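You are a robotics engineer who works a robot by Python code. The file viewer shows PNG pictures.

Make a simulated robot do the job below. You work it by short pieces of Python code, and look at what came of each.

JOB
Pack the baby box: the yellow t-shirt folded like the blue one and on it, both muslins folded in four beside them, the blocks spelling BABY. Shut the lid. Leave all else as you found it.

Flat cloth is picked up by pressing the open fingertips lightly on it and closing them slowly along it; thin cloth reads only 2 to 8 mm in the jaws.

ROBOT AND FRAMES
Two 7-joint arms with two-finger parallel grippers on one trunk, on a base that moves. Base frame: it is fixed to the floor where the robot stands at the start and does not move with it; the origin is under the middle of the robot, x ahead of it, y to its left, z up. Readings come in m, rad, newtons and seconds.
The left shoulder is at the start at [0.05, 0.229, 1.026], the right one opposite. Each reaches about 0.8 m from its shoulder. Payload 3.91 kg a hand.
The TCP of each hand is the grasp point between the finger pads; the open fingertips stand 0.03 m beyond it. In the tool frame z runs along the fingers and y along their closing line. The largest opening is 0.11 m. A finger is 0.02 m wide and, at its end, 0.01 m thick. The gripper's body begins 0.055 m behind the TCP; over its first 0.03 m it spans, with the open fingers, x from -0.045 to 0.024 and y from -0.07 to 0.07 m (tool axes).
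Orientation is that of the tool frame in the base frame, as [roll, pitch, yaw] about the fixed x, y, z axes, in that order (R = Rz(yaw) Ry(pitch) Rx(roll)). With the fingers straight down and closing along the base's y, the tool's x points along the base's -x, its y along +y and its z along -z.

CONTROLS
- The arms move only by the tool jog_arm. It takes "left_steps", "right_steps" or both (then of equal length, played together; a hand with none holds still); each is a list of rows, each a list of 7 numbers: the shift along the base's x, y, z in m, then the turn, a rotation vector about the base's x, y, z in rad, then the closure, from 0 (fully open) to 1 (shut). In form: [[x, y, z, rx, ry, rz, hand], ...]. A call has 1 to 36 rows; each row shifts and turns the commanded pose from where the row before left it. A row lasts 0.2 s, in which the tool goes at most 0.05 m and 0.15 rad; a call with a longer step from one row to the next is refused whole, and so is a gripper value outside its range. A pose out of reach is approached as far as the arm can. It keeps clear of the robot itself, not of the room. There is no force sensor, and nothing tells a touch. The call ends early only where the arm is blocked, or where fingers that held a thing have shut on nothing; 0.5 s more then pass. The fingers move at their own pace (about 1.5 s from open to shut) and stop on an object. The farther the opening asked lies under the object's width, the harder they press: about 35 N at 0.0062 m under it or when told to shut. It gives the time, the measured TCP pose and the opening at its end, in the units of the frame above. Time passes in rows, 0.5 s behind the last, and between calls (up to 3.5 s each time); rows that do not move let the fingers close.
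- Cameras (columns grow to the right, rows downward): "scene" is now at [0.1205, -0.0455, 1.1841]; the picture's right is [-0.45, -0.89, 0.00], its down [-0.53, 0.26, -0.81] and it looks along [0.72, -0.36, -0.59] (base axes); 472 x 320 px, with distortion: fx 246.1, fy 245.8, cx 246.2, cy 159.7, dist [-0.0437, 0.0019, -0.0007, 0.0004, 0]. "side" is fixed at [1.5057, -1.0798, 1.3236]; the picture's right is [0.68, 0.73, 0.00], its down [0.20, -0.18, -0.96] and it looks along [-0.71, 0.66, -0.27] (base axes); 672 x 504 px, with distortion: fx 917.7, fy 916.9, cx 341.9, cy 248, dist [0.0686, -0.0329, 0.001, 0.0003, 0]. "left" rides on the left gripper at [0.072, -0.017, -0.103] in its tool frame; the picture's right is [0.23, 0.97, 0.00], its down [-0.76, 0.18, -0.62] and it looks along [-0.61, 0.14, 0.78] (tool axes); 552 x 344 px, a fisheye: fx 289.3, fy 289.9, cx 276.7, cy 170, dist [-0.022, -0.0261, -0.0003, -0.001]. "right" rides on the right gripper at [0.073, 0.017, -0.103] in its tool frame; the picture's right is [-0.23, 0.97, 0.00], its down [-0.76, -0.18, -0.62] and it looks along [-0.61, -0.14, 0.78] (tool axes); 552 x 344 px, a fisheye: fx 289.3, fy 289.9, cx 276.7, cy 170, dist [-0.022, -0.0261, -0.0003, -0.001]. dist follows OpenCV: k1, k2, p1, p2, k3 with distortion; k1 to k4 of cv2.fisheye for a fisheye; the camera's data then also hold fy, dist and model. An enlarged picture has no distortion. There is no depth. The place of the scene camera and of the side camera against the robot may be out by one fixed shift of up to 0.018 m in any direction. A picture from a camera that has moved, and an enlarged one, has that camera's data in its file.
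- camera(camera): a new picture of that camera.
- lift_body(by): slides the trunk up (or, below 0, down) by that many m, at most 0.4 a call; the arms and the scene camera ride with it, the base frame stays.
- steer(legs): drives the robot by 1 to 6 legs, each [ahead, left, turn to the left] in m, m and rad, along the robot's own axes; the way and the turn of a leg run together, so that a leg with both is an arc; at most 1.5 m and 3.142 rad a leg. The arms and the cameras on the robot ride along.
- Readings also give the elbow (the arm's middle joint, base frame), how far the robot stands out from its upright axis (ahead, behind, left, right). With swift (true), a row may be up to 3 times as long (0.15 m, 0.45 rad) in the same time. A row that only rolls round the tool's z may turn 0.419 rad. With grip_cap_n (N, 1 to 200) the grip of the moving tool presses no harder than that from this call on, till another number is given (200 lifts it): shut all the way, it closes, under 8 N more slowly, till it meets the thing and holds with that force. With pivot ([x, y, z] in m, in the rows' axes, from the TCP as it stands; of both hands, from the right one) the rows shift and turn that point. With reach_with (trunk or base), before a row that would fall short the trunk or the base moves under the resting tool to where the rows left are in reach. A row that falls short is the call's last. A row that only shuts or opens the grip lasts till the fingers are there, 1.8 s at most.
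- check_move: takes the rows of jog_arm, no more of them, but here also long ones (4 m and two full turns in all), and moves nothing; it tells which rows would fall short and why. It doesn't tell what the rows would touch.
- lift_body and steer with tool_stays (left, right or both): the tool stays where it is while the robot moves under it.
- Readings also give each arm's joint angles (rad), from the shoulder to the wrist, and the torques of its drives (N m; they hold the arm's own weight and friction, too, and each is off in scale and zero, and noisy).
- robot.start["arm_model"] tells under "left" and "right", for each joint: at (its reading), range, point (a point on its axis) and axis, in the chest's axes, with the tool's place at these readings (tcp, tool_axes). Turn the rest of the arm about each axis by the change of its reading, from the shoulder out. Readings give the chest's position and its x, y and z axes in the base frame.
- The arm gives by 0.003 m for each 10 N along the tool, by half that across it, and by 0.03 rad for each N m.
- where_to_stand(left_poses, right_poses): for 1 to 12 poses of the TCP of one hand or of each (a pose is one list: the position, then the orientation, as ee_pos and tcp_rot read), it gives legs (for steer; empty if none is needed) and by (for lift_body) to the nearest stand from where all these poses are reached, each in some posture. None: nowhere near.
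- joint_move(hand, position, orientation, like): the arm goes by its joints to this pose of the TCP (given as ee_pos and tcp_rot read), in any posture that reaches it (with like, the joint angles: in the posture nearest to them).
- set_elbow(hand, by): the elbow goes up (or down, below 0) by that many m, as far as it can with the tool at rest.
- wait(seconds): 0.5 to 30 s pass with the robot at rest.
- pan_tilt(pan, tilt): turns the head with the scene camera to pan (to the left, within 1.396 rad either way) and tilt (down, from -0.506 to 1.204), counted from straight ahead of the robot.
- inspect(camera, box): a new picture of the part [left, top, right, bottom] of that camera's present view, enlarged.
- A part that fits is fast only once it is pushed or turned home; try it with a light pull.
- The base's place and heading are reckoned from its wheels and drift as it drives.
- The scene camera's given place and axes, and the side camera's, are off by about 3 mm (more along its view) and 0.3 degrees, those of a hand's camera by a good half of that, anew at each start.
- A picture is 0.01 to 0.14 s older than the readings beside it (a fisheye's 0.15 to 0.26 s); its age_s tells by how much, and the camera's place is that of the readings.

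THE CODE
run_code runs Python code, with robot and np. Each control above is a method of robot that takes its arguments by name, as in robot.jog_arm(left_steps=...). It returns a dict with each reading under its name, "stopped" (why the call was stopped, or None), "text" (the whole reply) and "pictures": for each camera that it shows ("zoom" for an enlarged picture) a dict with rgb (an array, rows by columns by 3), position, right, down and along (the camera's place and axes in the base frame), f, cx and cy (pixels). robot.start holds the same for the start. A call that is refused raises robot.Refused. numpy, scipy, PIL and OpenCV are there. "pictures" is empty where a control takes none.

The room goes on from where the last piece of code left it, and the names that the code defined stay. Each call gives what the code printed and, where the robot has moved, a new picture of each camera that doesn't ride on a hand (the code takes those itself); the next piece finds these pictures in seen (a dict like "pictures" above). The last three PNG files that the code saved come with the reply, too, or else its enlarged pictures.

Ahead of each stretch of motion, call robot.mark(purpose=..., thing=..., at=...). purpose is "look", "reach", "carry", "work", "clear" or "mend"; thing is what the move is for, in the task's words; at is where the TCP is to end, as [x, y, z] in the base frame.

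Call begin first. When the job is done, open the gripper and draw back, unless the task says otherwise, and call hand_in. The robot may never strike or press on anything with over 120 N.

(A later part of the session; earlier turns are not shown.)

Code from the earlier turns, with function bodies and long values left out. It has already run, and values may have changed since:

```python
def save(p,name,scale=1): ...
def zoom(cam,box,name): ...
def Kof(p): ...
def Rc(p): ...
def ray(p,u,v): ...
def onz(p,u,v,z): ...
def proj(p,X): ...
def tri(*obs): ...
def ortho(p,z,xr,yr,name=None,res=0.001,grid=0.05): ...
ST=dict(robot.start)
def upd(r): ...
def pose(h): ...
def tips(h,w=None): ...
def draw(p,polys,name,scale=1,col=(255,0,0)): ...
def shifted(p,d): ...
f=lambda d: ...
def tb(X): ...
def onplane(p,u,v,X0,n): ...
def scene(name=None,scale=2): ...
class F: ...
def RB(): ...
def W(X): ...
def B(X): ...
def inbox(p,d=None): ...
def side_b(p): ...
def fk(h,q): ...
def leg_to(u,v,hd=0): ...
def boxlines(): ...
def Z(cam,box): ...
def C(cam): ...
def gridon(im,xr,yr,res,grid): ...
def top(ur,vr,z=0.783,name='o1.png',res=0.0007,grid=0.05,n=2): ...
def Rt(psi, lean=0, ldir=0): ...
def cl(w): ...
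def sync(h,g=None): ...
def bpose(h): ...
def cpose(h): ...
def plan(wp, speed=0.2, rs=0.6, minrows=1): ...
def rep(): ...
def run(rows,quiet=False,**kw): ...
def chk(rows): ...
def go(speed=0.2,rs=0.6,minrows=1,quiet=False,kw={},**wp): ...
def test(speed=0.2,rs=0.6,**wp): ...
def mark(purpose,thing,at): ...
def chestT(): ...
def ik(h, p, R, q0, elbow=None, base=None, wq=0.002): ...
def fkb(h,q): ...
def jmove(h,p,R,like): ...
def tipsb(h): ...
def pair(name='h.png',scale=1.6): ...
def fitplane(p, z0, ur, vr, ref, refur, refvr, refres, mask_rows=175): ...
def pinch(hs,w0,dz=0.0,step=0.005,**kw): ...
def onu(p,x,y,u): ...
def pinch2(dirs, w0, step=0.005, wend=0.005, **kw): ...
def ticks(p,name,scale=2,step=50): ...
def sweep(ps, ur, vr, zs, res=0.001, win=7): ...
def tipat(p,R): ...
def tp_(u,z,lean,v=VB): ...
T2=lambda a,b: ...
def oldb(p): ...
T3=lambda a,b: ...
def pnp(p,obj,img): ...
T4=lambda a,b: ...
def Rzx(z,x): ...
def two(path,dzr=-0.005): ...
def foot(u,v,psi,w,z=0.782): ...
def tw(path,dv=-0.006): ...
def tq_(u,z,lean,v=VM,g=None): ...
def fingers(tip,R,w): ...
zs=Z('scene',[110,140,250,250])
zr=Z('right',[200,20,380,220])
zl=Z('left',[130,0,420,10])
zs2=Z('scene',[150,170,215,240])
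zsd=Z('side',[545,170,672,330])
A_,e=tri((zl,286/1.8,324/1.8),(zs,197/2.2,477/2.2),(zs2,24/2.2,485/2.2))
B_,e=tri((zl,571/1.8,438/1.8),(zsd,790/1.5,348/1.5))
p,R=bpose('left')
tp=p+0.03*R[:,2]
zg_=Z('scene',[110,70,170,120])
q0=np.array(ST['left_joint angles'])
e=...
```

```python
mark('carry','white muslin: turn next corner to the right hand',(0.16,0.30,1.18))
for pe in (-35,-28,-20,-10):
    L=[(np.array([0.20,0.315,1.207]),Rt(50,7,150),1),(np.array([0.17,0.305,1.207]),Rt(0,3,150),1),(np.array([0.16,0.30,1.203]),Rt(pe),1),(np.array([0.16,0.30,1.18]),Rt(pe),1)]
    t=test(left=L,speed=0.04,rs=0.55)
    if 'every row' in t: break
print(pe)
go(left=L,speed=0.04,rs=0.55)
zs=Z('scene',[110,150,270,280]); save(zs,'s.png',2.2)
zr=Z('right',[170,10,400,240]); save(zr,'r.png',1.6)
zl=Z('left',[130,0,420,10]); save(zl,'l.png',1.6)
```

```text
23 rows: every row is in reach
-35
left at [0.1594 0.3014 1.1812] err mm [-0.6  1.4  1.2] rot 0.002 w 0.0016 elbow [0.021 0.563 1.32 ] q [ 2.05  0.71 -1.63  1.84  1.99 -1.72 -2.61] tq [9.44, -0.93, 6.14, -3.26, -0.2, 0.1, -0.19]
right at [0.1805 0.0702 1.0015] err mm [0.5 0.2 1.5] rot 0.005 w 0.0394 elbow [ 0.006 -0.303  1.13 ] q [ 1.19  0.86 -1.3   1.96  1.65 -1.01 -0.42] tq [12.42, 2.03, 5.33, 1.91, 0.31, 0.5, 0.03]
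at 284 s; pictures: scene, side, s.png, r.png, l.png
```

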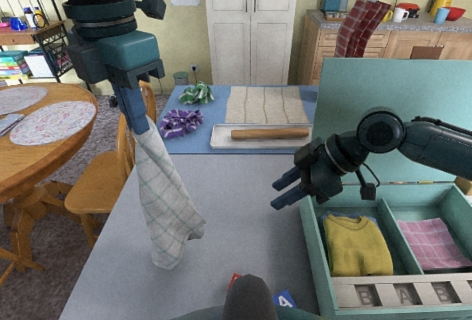

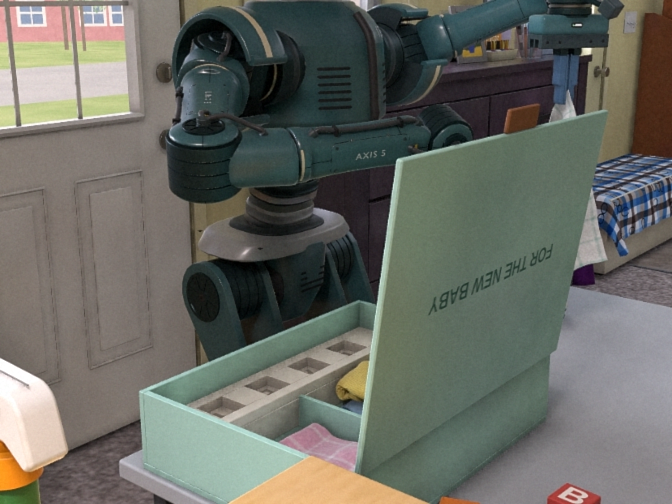

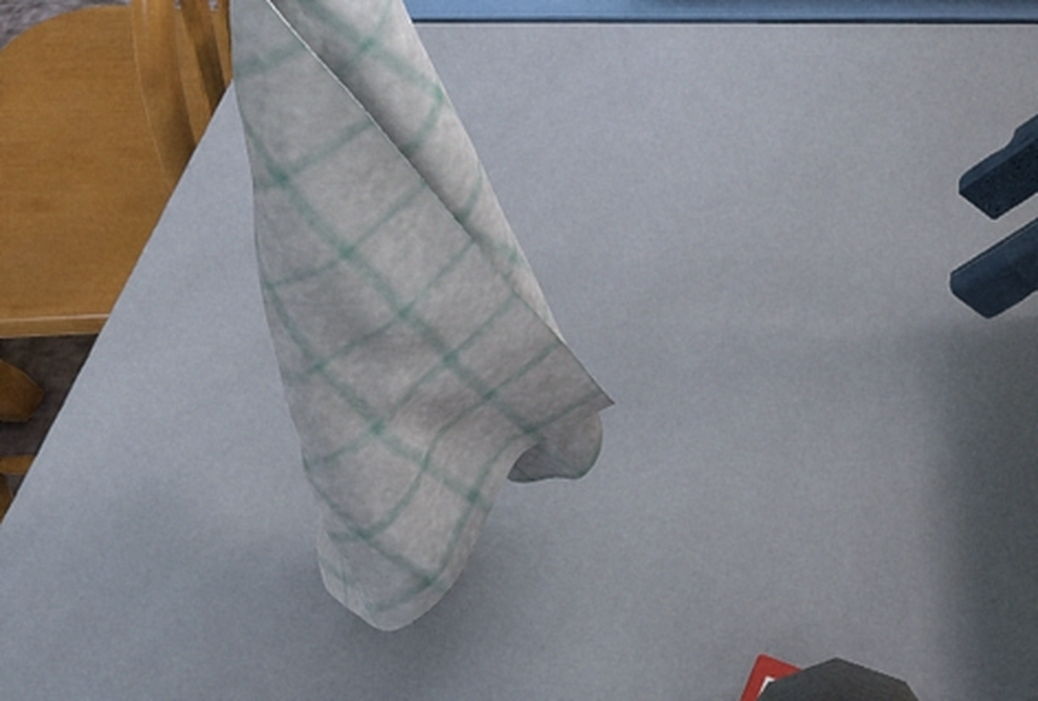

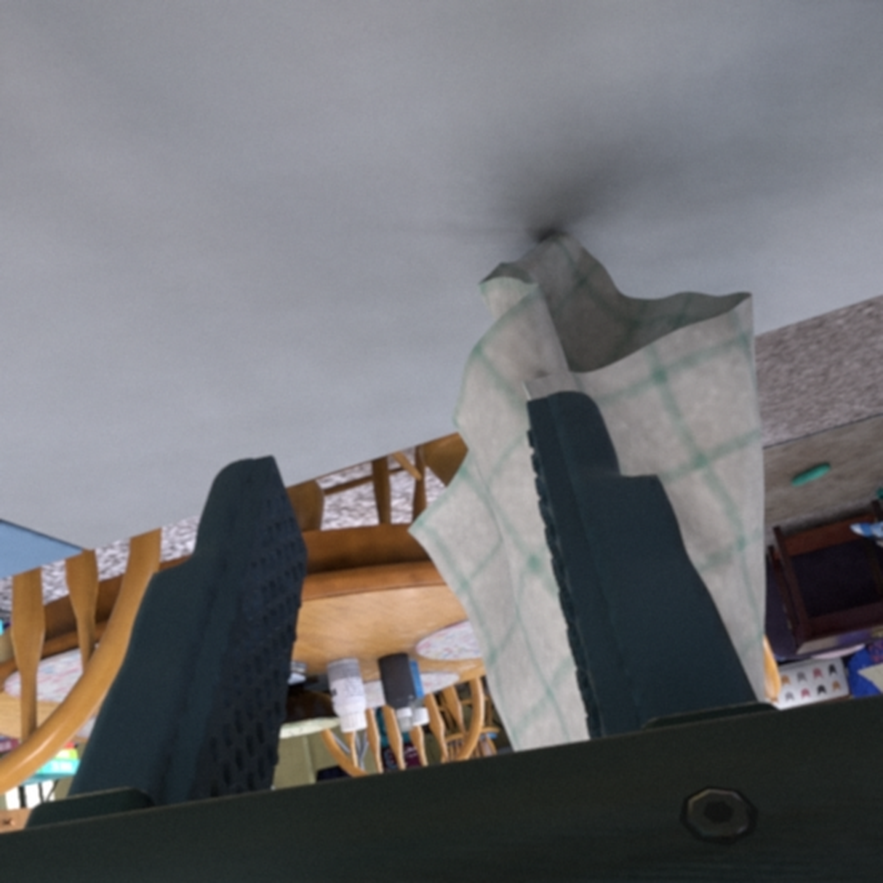

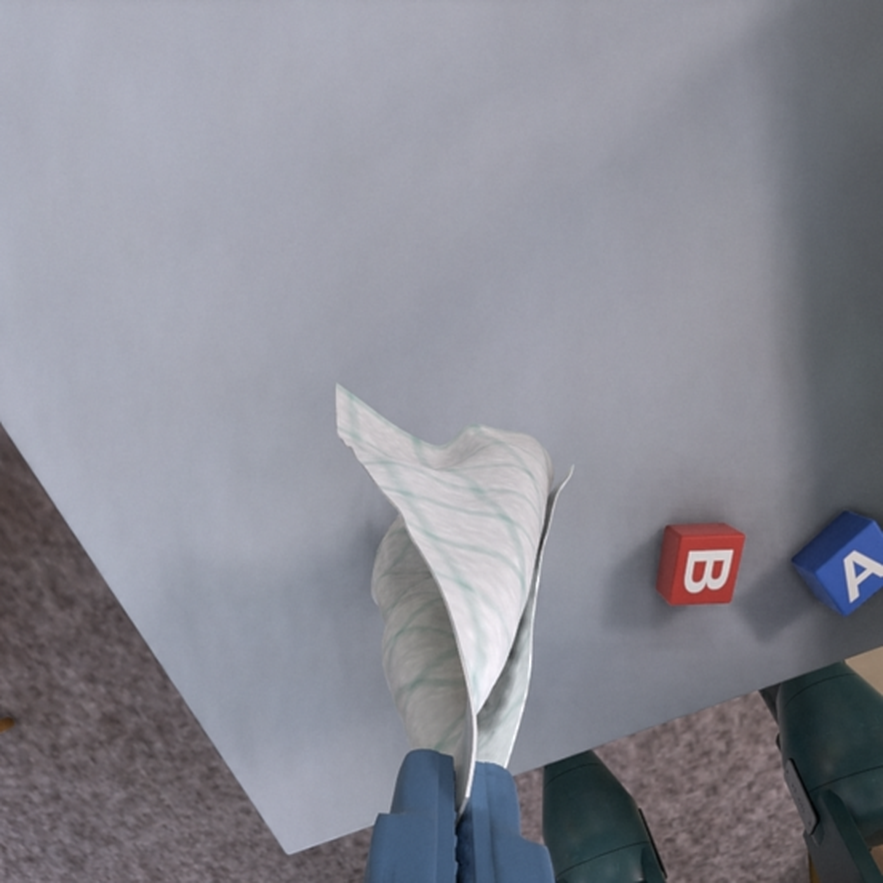

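```python
zs=Z('scene',[165,195,225,255]); save(zs,'s.png',2.2)
zr=Z('right',[270,60,360,160]); save(zr,'r.png',1.4)
zl=Z('left',[200,0,400,10]); save(zl,'l.png',1.6)
```

```text
at 284 s; pictures: s.png, r.png, l.png
```

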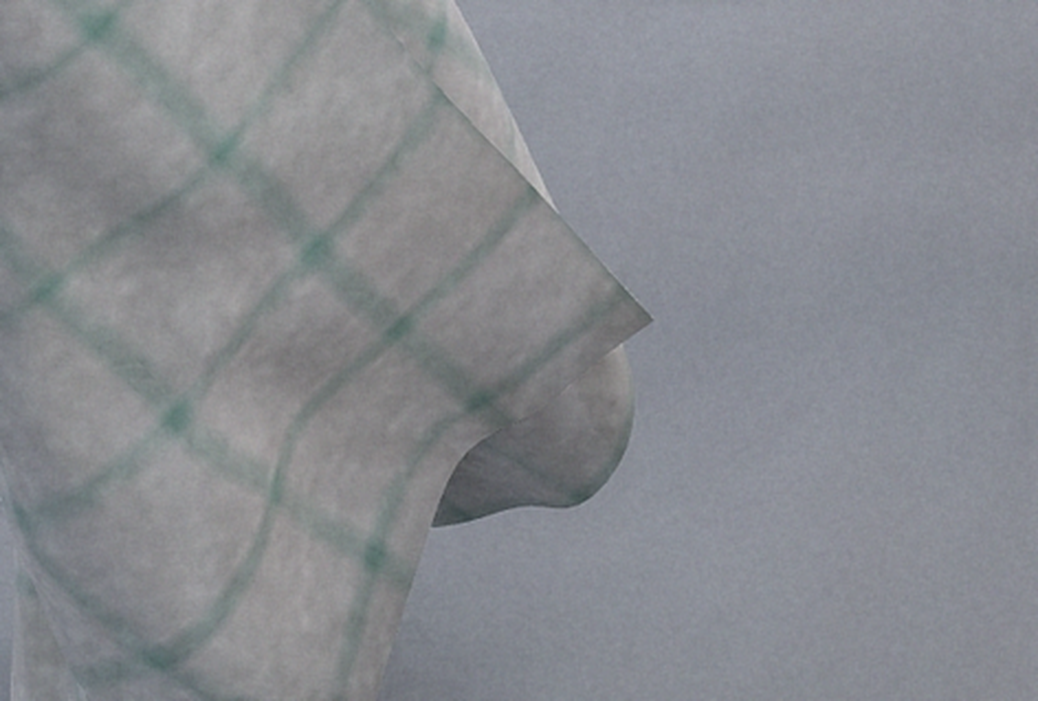

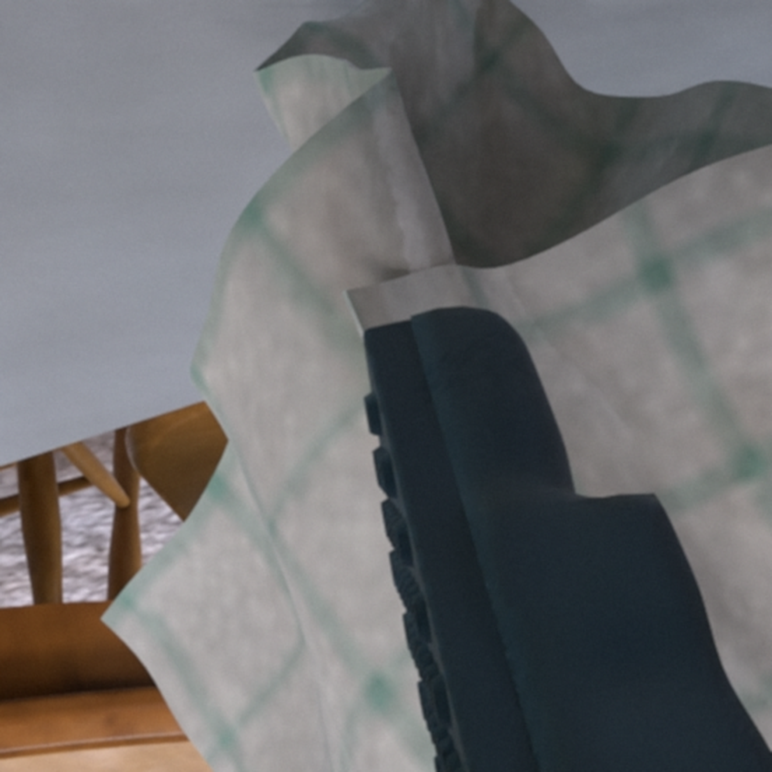

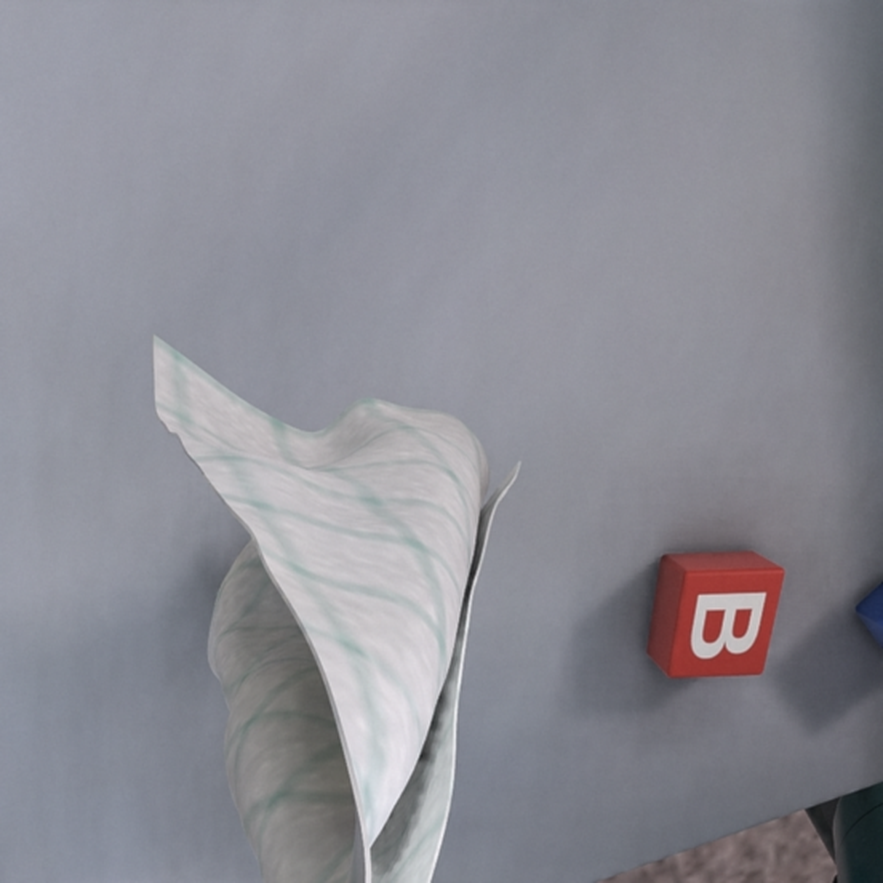

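```python
k=1/2.2
Bc,e=tri((zs,653*k,320*k),(zr,346/1.4,290/1.4),(zl,520/1.6,461/1.6)); print('B',Bc,e)
print('B s+r',tri((zs,653*k,320*k),(zr,346/1.4,290/1.4)),'l+r',tri((zl,520/1.6,461/1.6),(zr,346/1.4,290/1.4)))
X2,e=tri((zs,375*k,553*k),(zr,655/1.4,270/1.4)); print('cross2',X2,e)
X3,e=tri((zs,510*k,423*k),(zr,470/1.4,267/1.4)); print('edge',X3,e)
# roll bottom
print('roll',tri((zs,575*k,506*k),(zr,390/1.4,70/1.4)))
for z in (0.90,0.93,0.96): print(z,[onz(zl,x/1.6,y/1.6,z).round(3) for x,y in((487,480),(470,430),(490,510),(480,560))])
p,R=bpose('left'); print(p+0.03*R[:,2])
```

```text
B [0.1751 0.2335 0.8998] [0.0025, 0.0009, 0.0021]
B s+r (array([0.1758, 0.2362, 0.8982]), [0.0008, 0.0008]) l+r (array([0.1749, 0.2314, 0.8999]), [0.0002, 0.0002])
cross2 [0.1312 0.2809 0.8914] [0.0012, 0.0012]
edge [0.1588 0.2616 0.8894] [0.0012, 0.0012]
roll (array([0.1624, 0.2543, 0.8557]), [0.0007, 0.0007])
0.9 [array([0.174, 0.242, 0.9  ]), array([0.189, 0.243, 0.9  ]), array([0.166, 0.244, 0.9  ]), array([0.154, 0.251, 0.9  ])]
0.93 [array([0.178, 0.245, 0.93 ]), array([0.192, 0.246, 0.93 ]), array([0.171, 0.246, 0.93 ]), array([0.16 , 0.252, 0.93 ])]
0.96 [array([0.183, 0.247, 0.96 ]), array([0.195, 0.248, 0.96 ]), array([0.176, 0.248, 0.96 ]), array([0.165, 0.254, 0.96 ])]
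[0.15940632 0.30141554 1.15120004]
at 284 s; pictures: none, as the robot has not moved
```

```python
Bc=np.array([0.1752,0.233,0.899]); Rb=Rt(300,68,300); nb=np.array([0.866,0.5,0]); print(Rb.round(2))
tipb=Bc+0.017*Rb[:,2]-0.0105*Rb[:,0]-0.011*nb
pre=tipb-0.045*Rb[:,2]
wp=[(np.array([0.195,0.13,0.96]),Rt(285,56,285),cl(0.032)),(tipat(pre,Rb),Rb,cl(0.03))]
t=test(right=wp+[(tipat(tipb,Rb),Rb,cl(0.03))])
q,e,pts=ik('right',tipat(tipb,Rb),Rb,np.array(ST['right_joint angles'])); print(q.round(2),e,pts.round(3))
if 'every row' in t:
    mark('reach','white muslin: second corner',tipat(tipb,Rb))
    go(right=wp,speed=0.12)
    zs=Z('scene',[175,190,255,255]); zr=Z('right',[215,50,355,200]); zl=Z('left',[200,0,400,10])
    draw(zs,fingers(tipb,Rb,0.03),'s.png',2.2); draw(zr,fingers(tipb,Rb,0.03),'r.png',1.5); draw(zl,fingers(tipb,Rb,0.03),'l.png',1.6)
```

```text
[[ 0.19 -0.87 -0.46]
 [-0.32 -0.5   0.8 ]
 [-0.93 -0.   -0.37]]
9 rows: every row is in reach
[ 0.86  0.23 -1.11  1.18  2.03 -1.29 -1.52] 5.777616944663051e-05 [[-0.199 -0.018  1.206]
 [-0.199 -0.082  1.206]
 [-0.13  -0.104  1.147]
 [ 0.04  -0.137  1.014]
 [ 0.116 -0.079  0.996]
 [ 0.258  0.068  0.985]
 [ 0.232  0.112  0.964]]
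left at [0.1593 0.3013 1.1812] err mm [-0.7  1.3  1.2] rot 0.002 w 0.0016 elbow [0.021 0.563 1.32 ] q [ 2.05  0.71 -1.63  1.84  1.99 -1.72 -2.61] tq [8.98, -0.53, 6.17, -3.17, -0.1, 0.07, -0.18]
right at [0.1909 0.185  0.9315] err mm [0.3 0.6 1. ] rot 0.006 w 0.0307 elbow [ 0.051 -0.16   1.039] q [ 0.95  0.31 -1.18  1.16  2.17 -1.32 -1.57] tq [15.53, 0.21, 4.32, 4.61, 0.82, 0.01, 0.14]
at 285 s; pictures: scene, side, s.png, r.png, l.png
```

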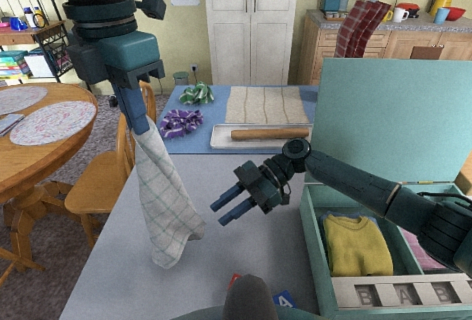

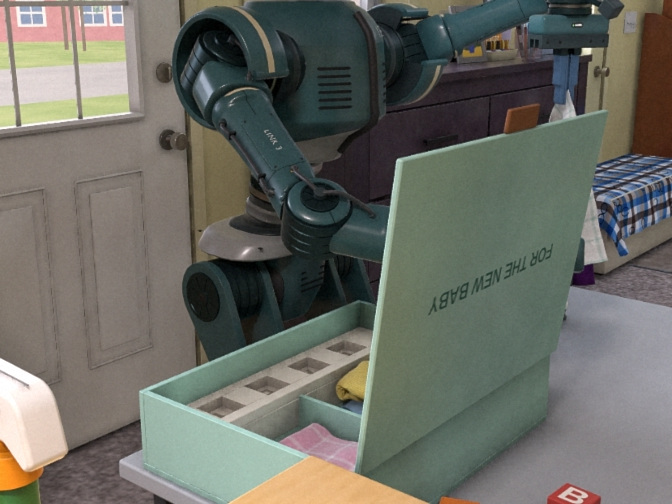

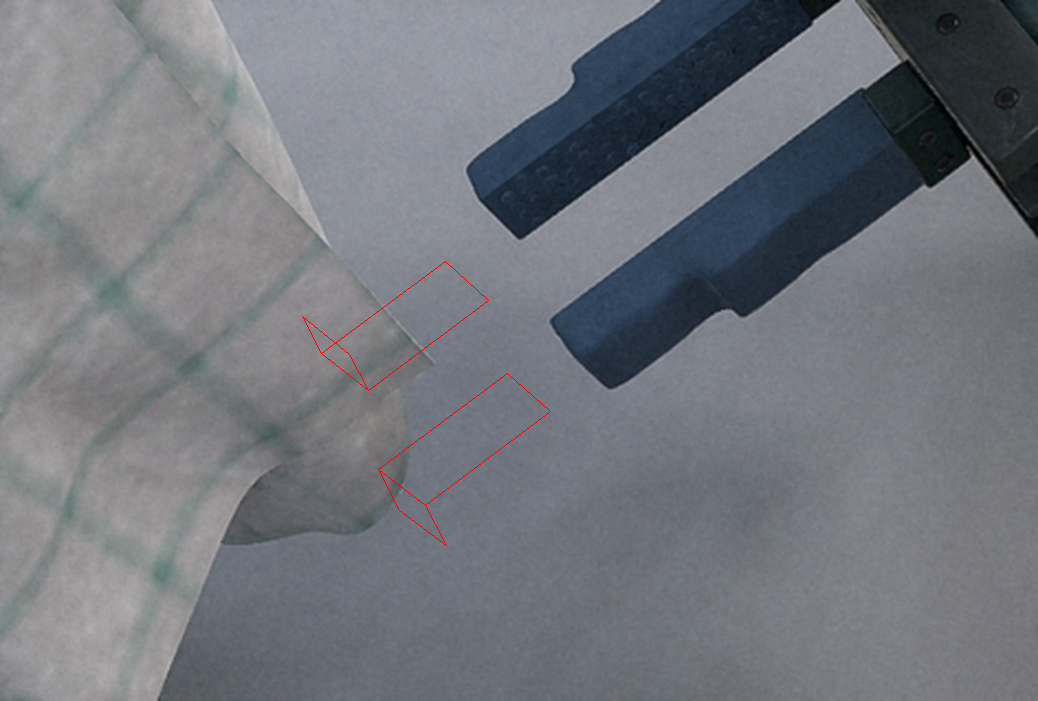

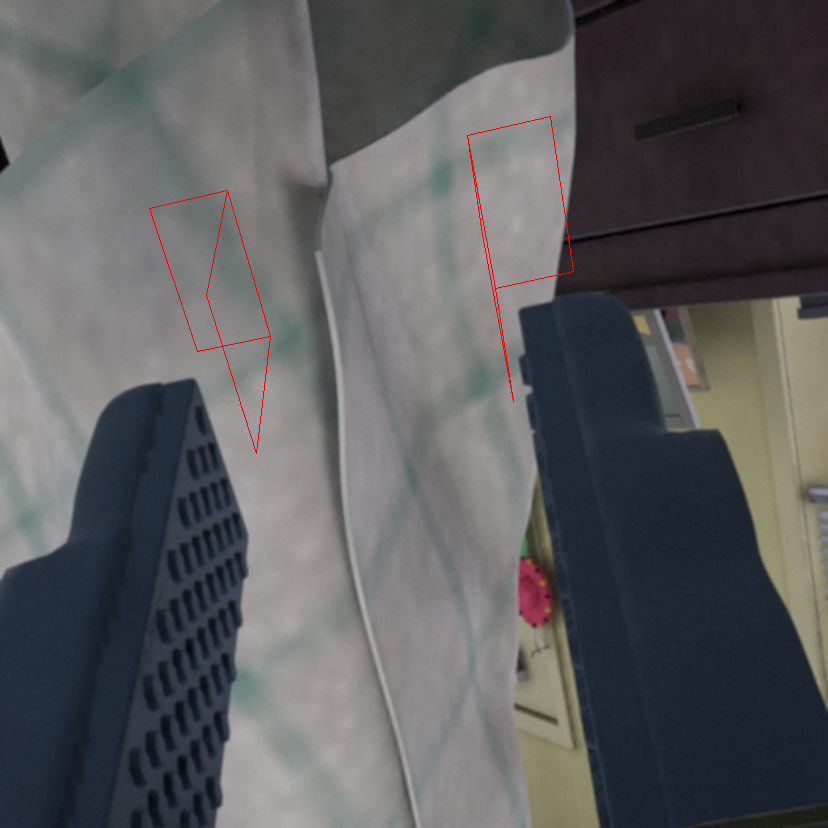

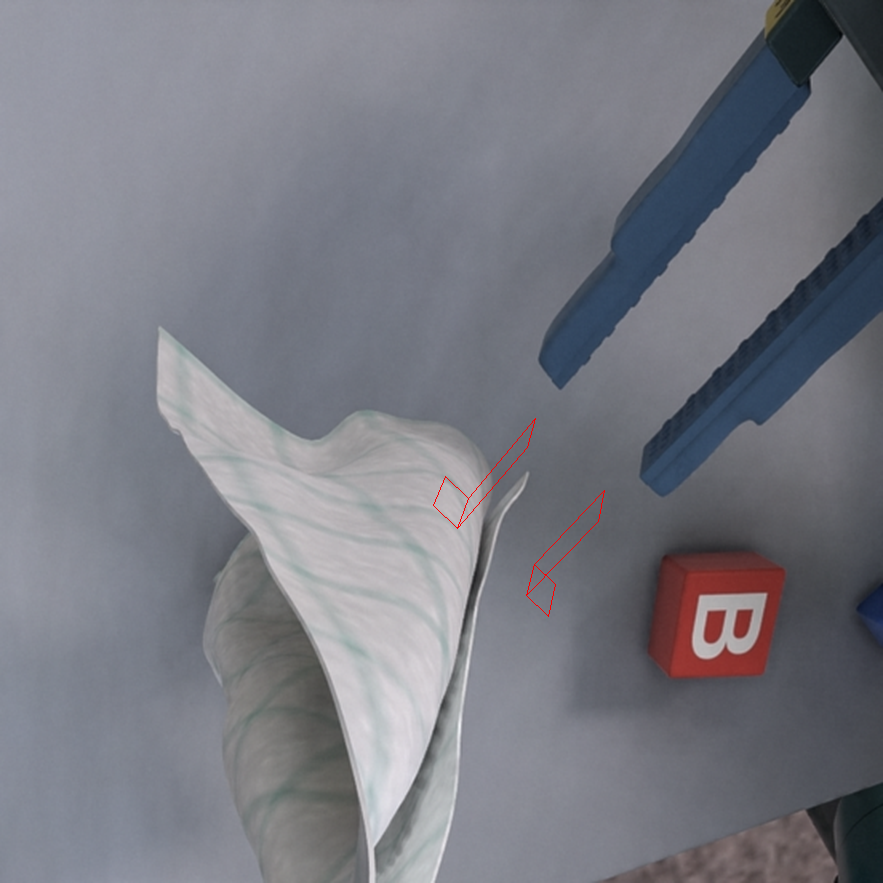

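```python
p,R=bpose('right')
for nm,ob in(('s+r',[(zs,433/2.2,362/2.2),(zr,319/1.5,252/1.5)]),('l+r',[(zl,528/1.6,472/1.6),(zr,319/1.5,252/1.5)])):
    X,e=tri(*ob); print(nm,X,e,(R.T@(X-p)).round(4))
# the right hand's far fingertip as the left/scene cameras see it
ft=p+R@np.array([0.01,-0.0153,0.03]); print(proj(zl,[ft])*1.6, proj(zs,[ft])*2.2, proj(zr,[ft])*1.5)
zr=Z('right',[215,50,355,200]); save(zr,'r.png',1.5); zl=Z('left',[200,0,400,10]); save(zl,'l.png',1.6)
```

```text
s+r [0.1684 0.2336 0.9035] [0.0017, 0.0017] [ 0.0063 -0.0047  0.06  ]
l+r [0.1704 0.2294 0.9023] [0.0016, 0.0016] [ 0.0091 -0.0044  0.0561]
[[570.04432254 372.27038222]] [[542.85704174 249.81646258]] [[188.23857855 373.12422146]]
at 285 s; pictures: r.png, l.png
```

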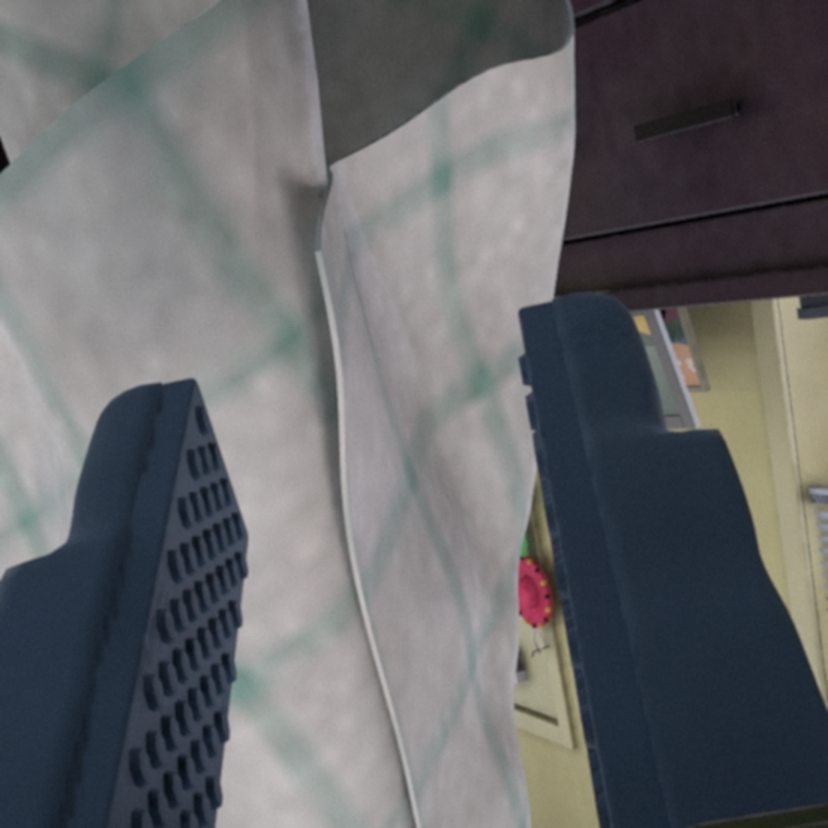

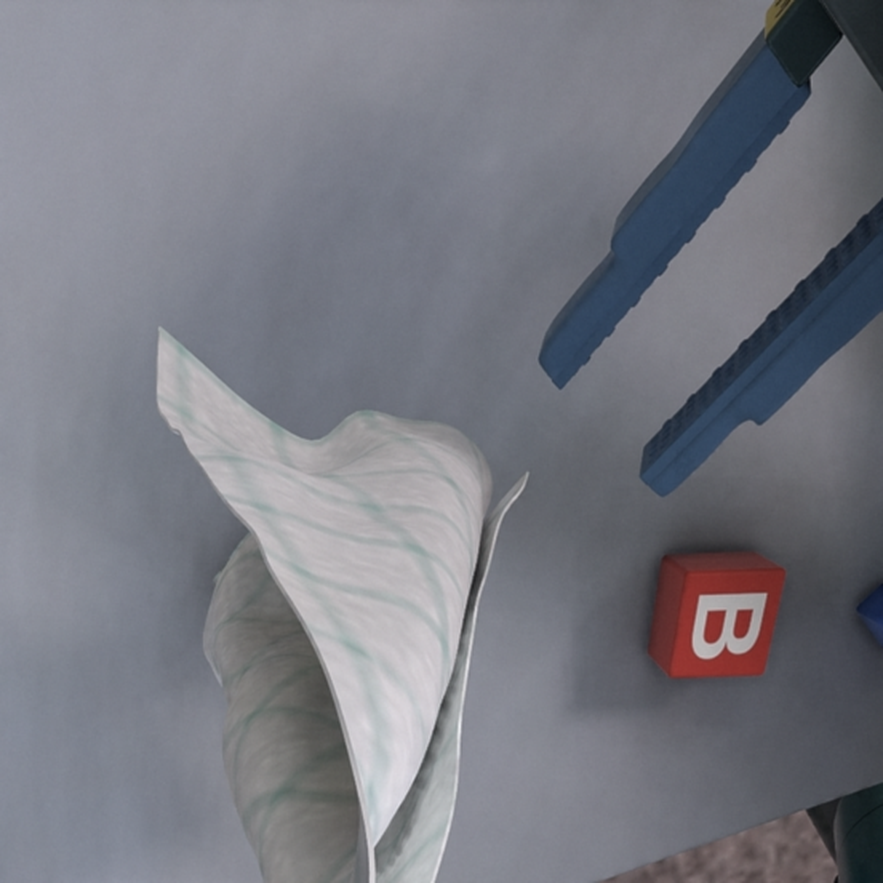

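```python
pc,Rc_=cpose('right')
go(right=[(pc+Rc_@np.array(d),None,cl(0.03)) for d in([0,0.007,0.018],[0,0.008,0.032],[0,0.011,0.042])],speed=0.05)
zs=Z('scene',[175,190,255,255]); save(zs,'s.png',2)
zr=Z('right',[215,50,355,200]); save(zr,'r.png',1.5); zl=Z('left',[200,0,400,10]); save(zl,'l.png',1.6)
```

```text
left at [0.1593 0.3014 1.1812] err mm [-0.7  1.4  1.2] rot 0.002 w 0.0016 elbow [0.021 0.563 1.32 ] q [ 2.05  0.71 -1.63  1.84  1.99 -1.72 -2.61] tq [9.54, -1.38, 6.62, -3.09, -0.15, 0.07, -0.26]
right at [0.162  0.2131 0.9156] err mm [0.4 0.5 0.9] rot 0.004 w 0.0307 elbow [ 0.042 -0.155  1.024] q [ 0.9   0.3  -1.2   1.24  2.12 -1.23 -1.52] tq [13.76, -0.17, 4.63, 4.9, 0.88, -0.05, 0.09]
at 288 s; pictures: scene, side, s.png, r.png, l.png
```

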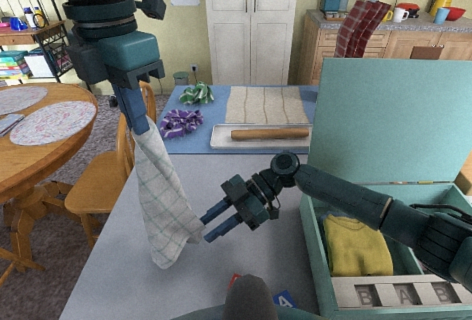

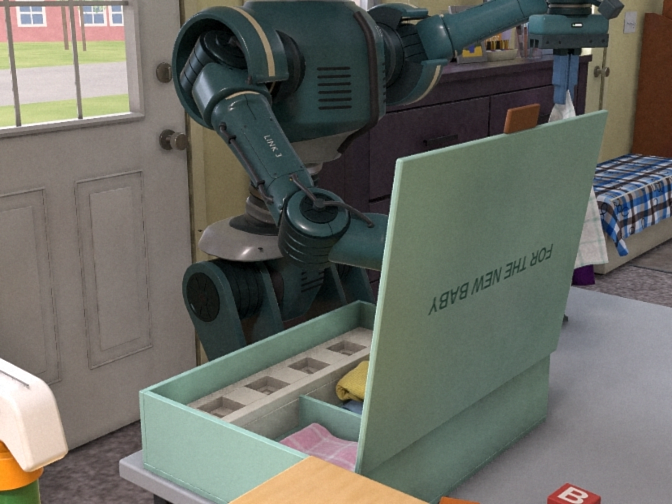

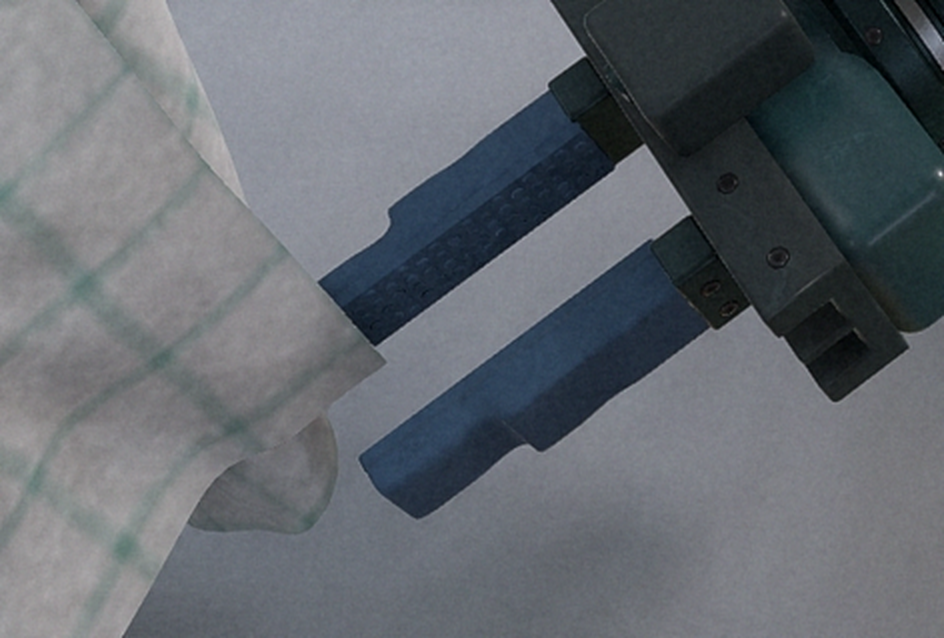

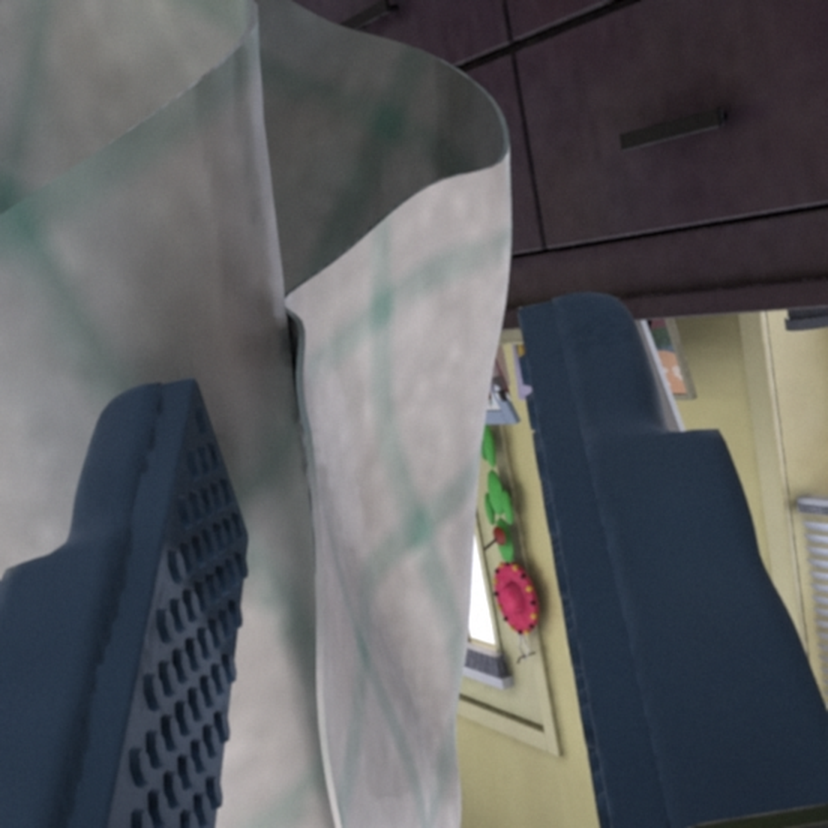

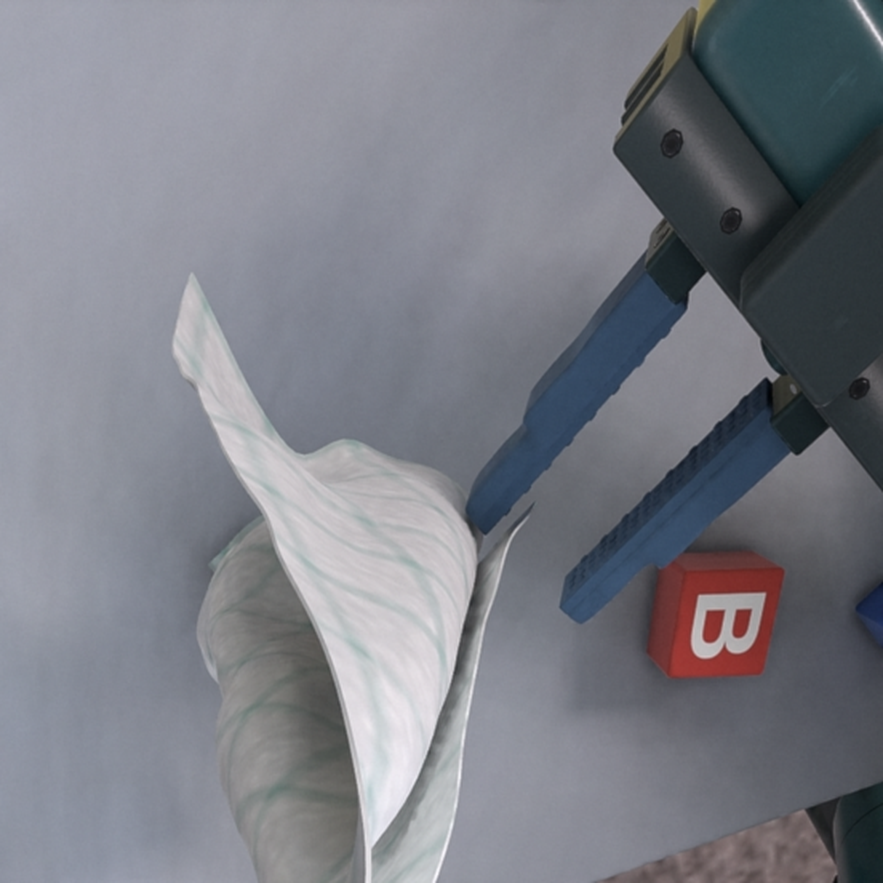

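```python
p,R=bpose('right')
for nm,ob in(('s+r',[(zs,386/2,361/2),(zr,300/1.5,318/1.5)]),('l+r',[(zl,533/1.6,503/1.6),(zr,300/1.5,318/1.5)])):
    X,e=tri(*ob); print(nm,X,e,(R.T@(X-p)).round(4))
zs=Z('scene',[185,210,230,250]); save(zs,'s.png',2)
zr=Z('right',[215,50,355,200]); save(zr,'r.png',1.5); zl=Z('left',[200,0,400,10]); save(zl,'l.png',1.6)
```

```text
s+r [0.1593 0.2338 0.896 ] [0.0068, 0.0068] [ 0.011  -0.0079  0.0253]
l+r [0.1586 0.2284 0.8914] [0.003, 0.003] [ 0.0169 -0.0046  0.0229]
at 288 s; pictures: s.png, r.png, l.png
```

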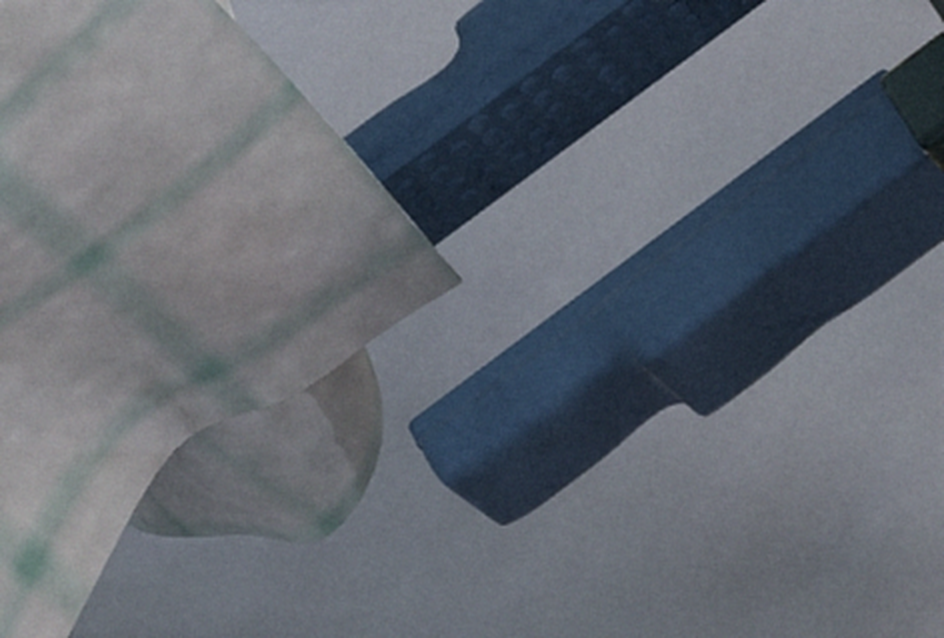

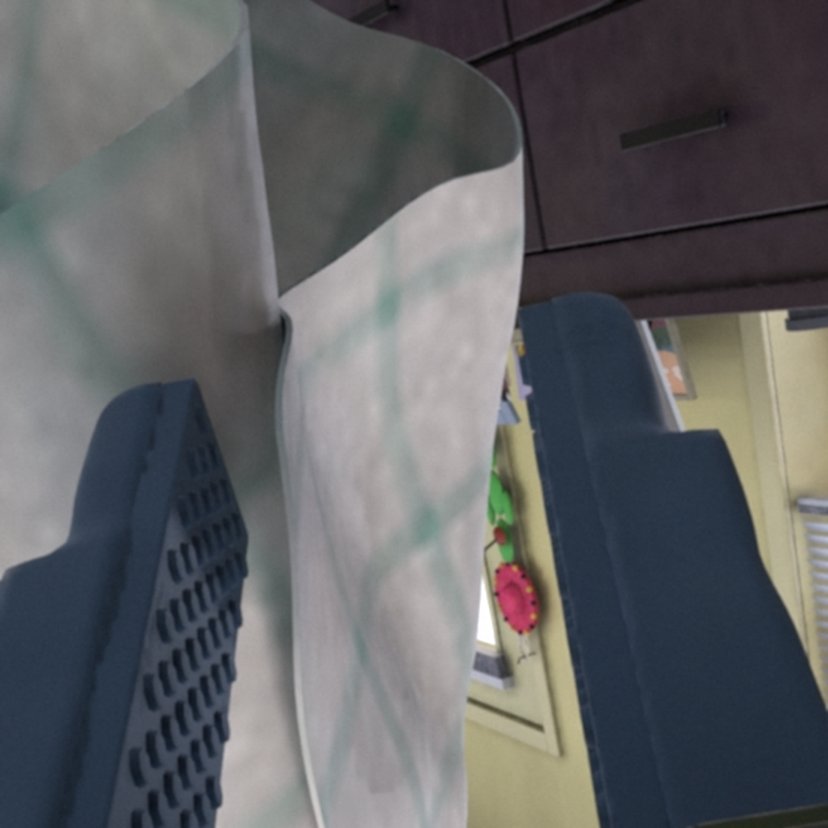

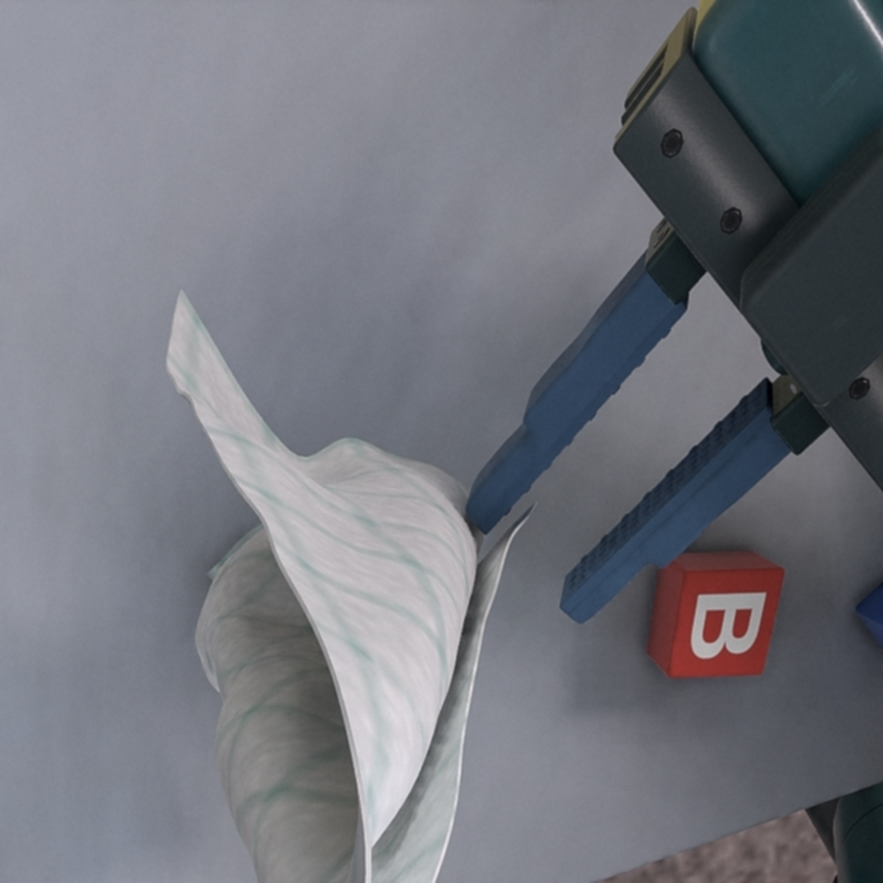

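```python
X,e=tri((zs,462/2,282/2),(zl,534/1.6,504/1.6)); print(X,e,(R.T@(X-p)).round(4))
F_,e=tri((zs,410/2,426/2),(zl,560/1.6,606/1.6)); print('near tip top inner',F_,e,(R.T@(F_-p)).round(4),'expected (-0.01,0.0153,0.03)')
print(proj(zr,[X])*1.5)
```

```text
[0.1622 0.232  0.9016] [0.0016, 0.0016] [ 0.0069 -0.0096  0.0204]
near tip top inner [0.1335 0.2334 0.9134] [0.0021, 0.0021] [-0.0099  0.0146  0.0303] expected (-0.01,0.0153,0.03)
[[245.587036   434.62493897]]
at 288 s; pictures: none, as the robot has not moved
```

```python
pc,Rc_=cpose('right')
go(right=[(pc+Rc_@np.array([0,0.0,0.007]),None,cl(0.016))],minrows=2,quiet=True)
go(right=[(None,None,1.0)],minrows=2)
zs=Z('scene',[185,210,230,250]); save(zs,'s.png',2)
zr=Z('right',[215,50,355,200]); save(zr,'r.png',1.3); zl=Z('left',[200,0,400,10]); save(zl,'l.png',1.4)
```

```text
left at [0.1593 0.3014 1.1812] err mm [-0.7  1.4  1.2] rot 0.002 w 0.0016 elbow [0.021 0.563 1.32 ] q [ 2.05  0.71 -1.63  1.84  1.99 -1.72 -2.61] tq [9.7, -1.44, 6.38, -3.19, -0.11, 0.05, -0.21]
right at [0.1585 0.2181 0.9141] err mm [ 0.1 -0.1  2. ] rot 0.003 w 0.0018 elbow [ 0.041 -0.152  1.022] q [ 0.89  0.29 -1.2   1.25  2.11 -1.22 -1.52] tq [14.52, -0.84, 4.27, 4.7, 0.95, -0.09, 0.11]
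at 290 s; pictures: scene, side, s.png, r.png, l.png
```

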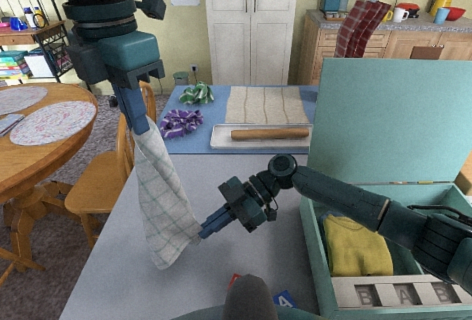

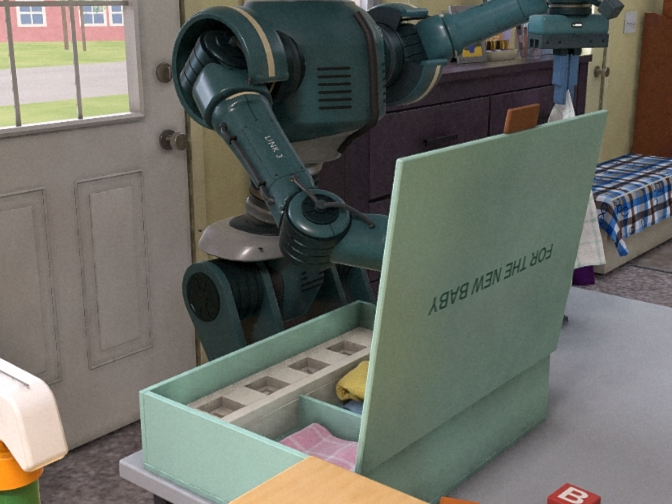

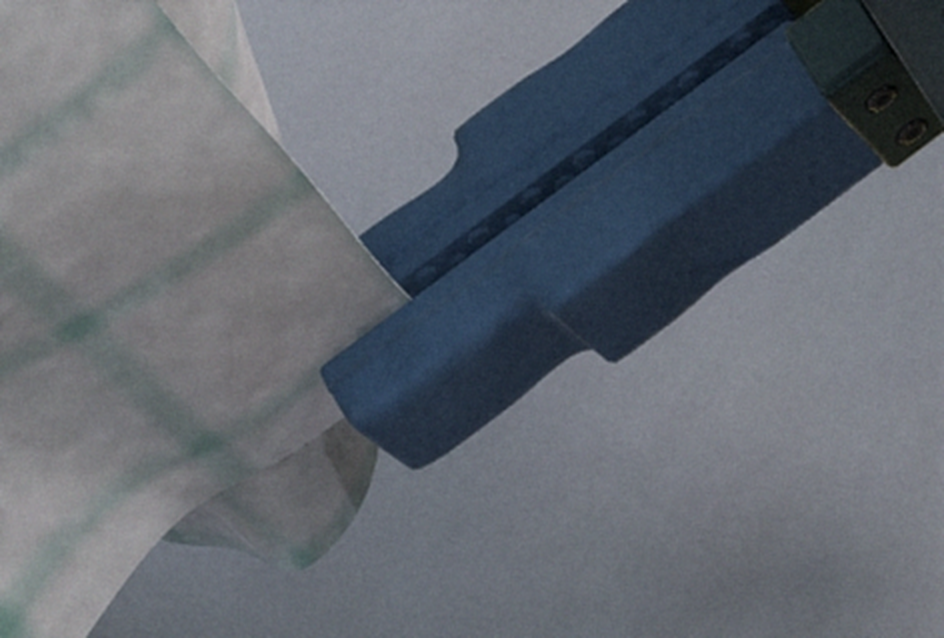

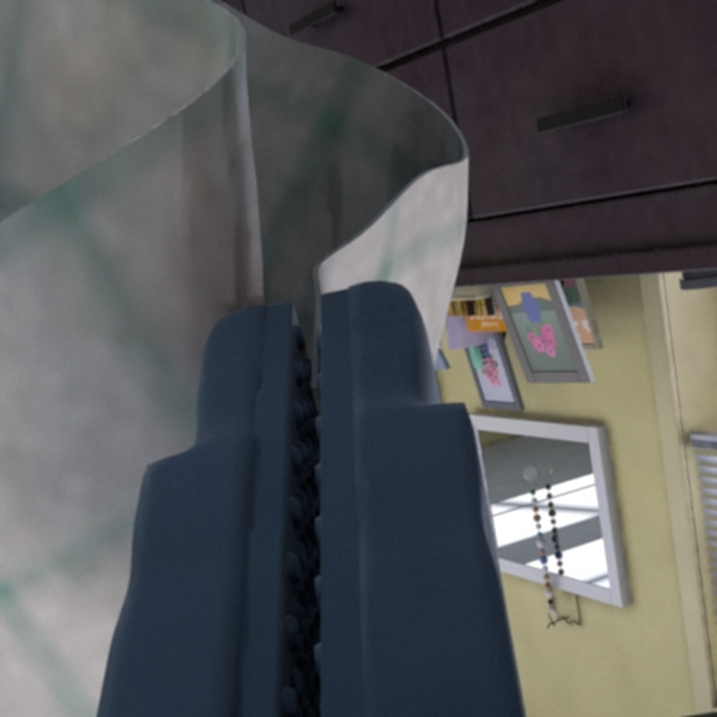

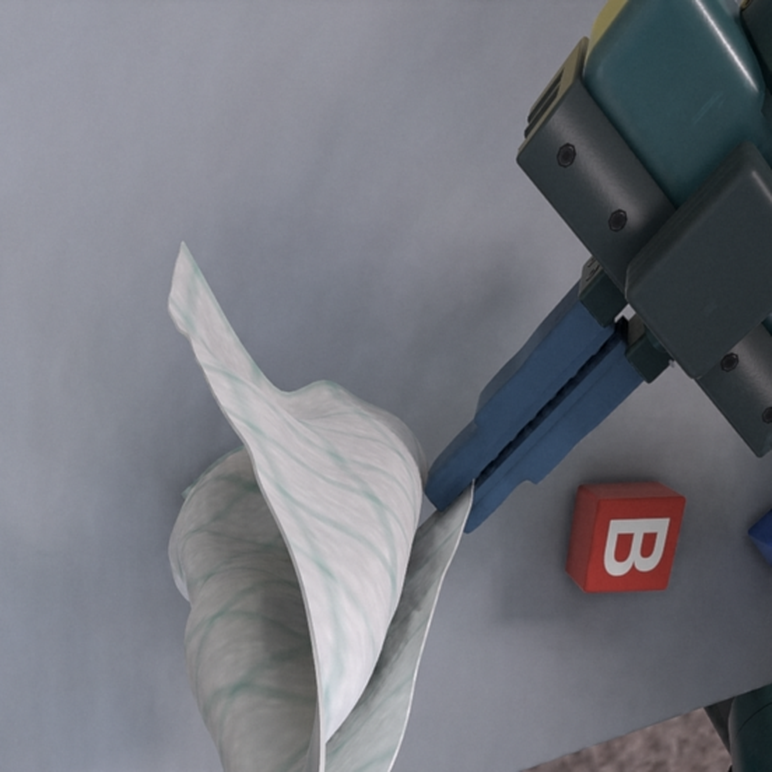

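```python
mark('carry','white muslin: spread between the hands',(0.19,0.085,1.12))
tl=[(0.165,0.305,1.155),(0.175,0.318,1.14),(0.185,0.33,1.115),(0.19,0.335,1.10)]
tr=[(0.145,0.20,0.935),(0.16,0.135,0.99),(0.18,0.095,1.055),(0.19,0.085,1.097)]
Rl_=[Rt(-10),Rt(25),Rt(62),Rt(90)]; Rr2=[Rt(288,58,288),Rt(278,38,278),Rt(272,16,272),Rt(270)]
print([round(np.linalg.norm(np.subtract(a,b)),3) for a,b in zip(tl,tr)])
L=[(tipat(a,R),R,1.) for a,R in zip(tl,Rl_)]; Rr_=[(tipat(a,R),R,1.) for a,R in zip(tr,Rr2)]
t=test(left=L,right=Rr_,speed=0.1,rs=0.6)
if 'every row' in t:
    go(left=L,right=Rr_,speed=0.1,rs=0.6)
    save(C('scene'),'s.png',2); pair()
```

```text
[np.float64(0.245), np.float64(0.237), np.float64(0.243), np.float64(0.25)]
19 rows: every row is in reach
left at [0.1891 0.3364 1.1304] err mm [-0.9  1.4  0.4] rot 0.003 w 0.0016 elbow [0.005 0.573 1.332] q [ 2.15  0.75 -1.95  1.82  1.98 -1.51 -0.6 ] tq [9.22, -1.83, 6.24, -3.17, -0.01, 0.08, -0.14]
right at [0.1903 0.0853 1.1286] err mm [0.3 0.3 1.6] rot 0.004 w 0.0016 elbow [ 0.087 -0.191  1.262] q [ 1.75  0.42 -1.44  1.67  1.76 -1.75 -0.29] tq [14.92, 0.32, 5.35, -0.27, 0.04, -0.15, 0.16]
at 295 s; pictures: scene, side, s.png, h.png
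```

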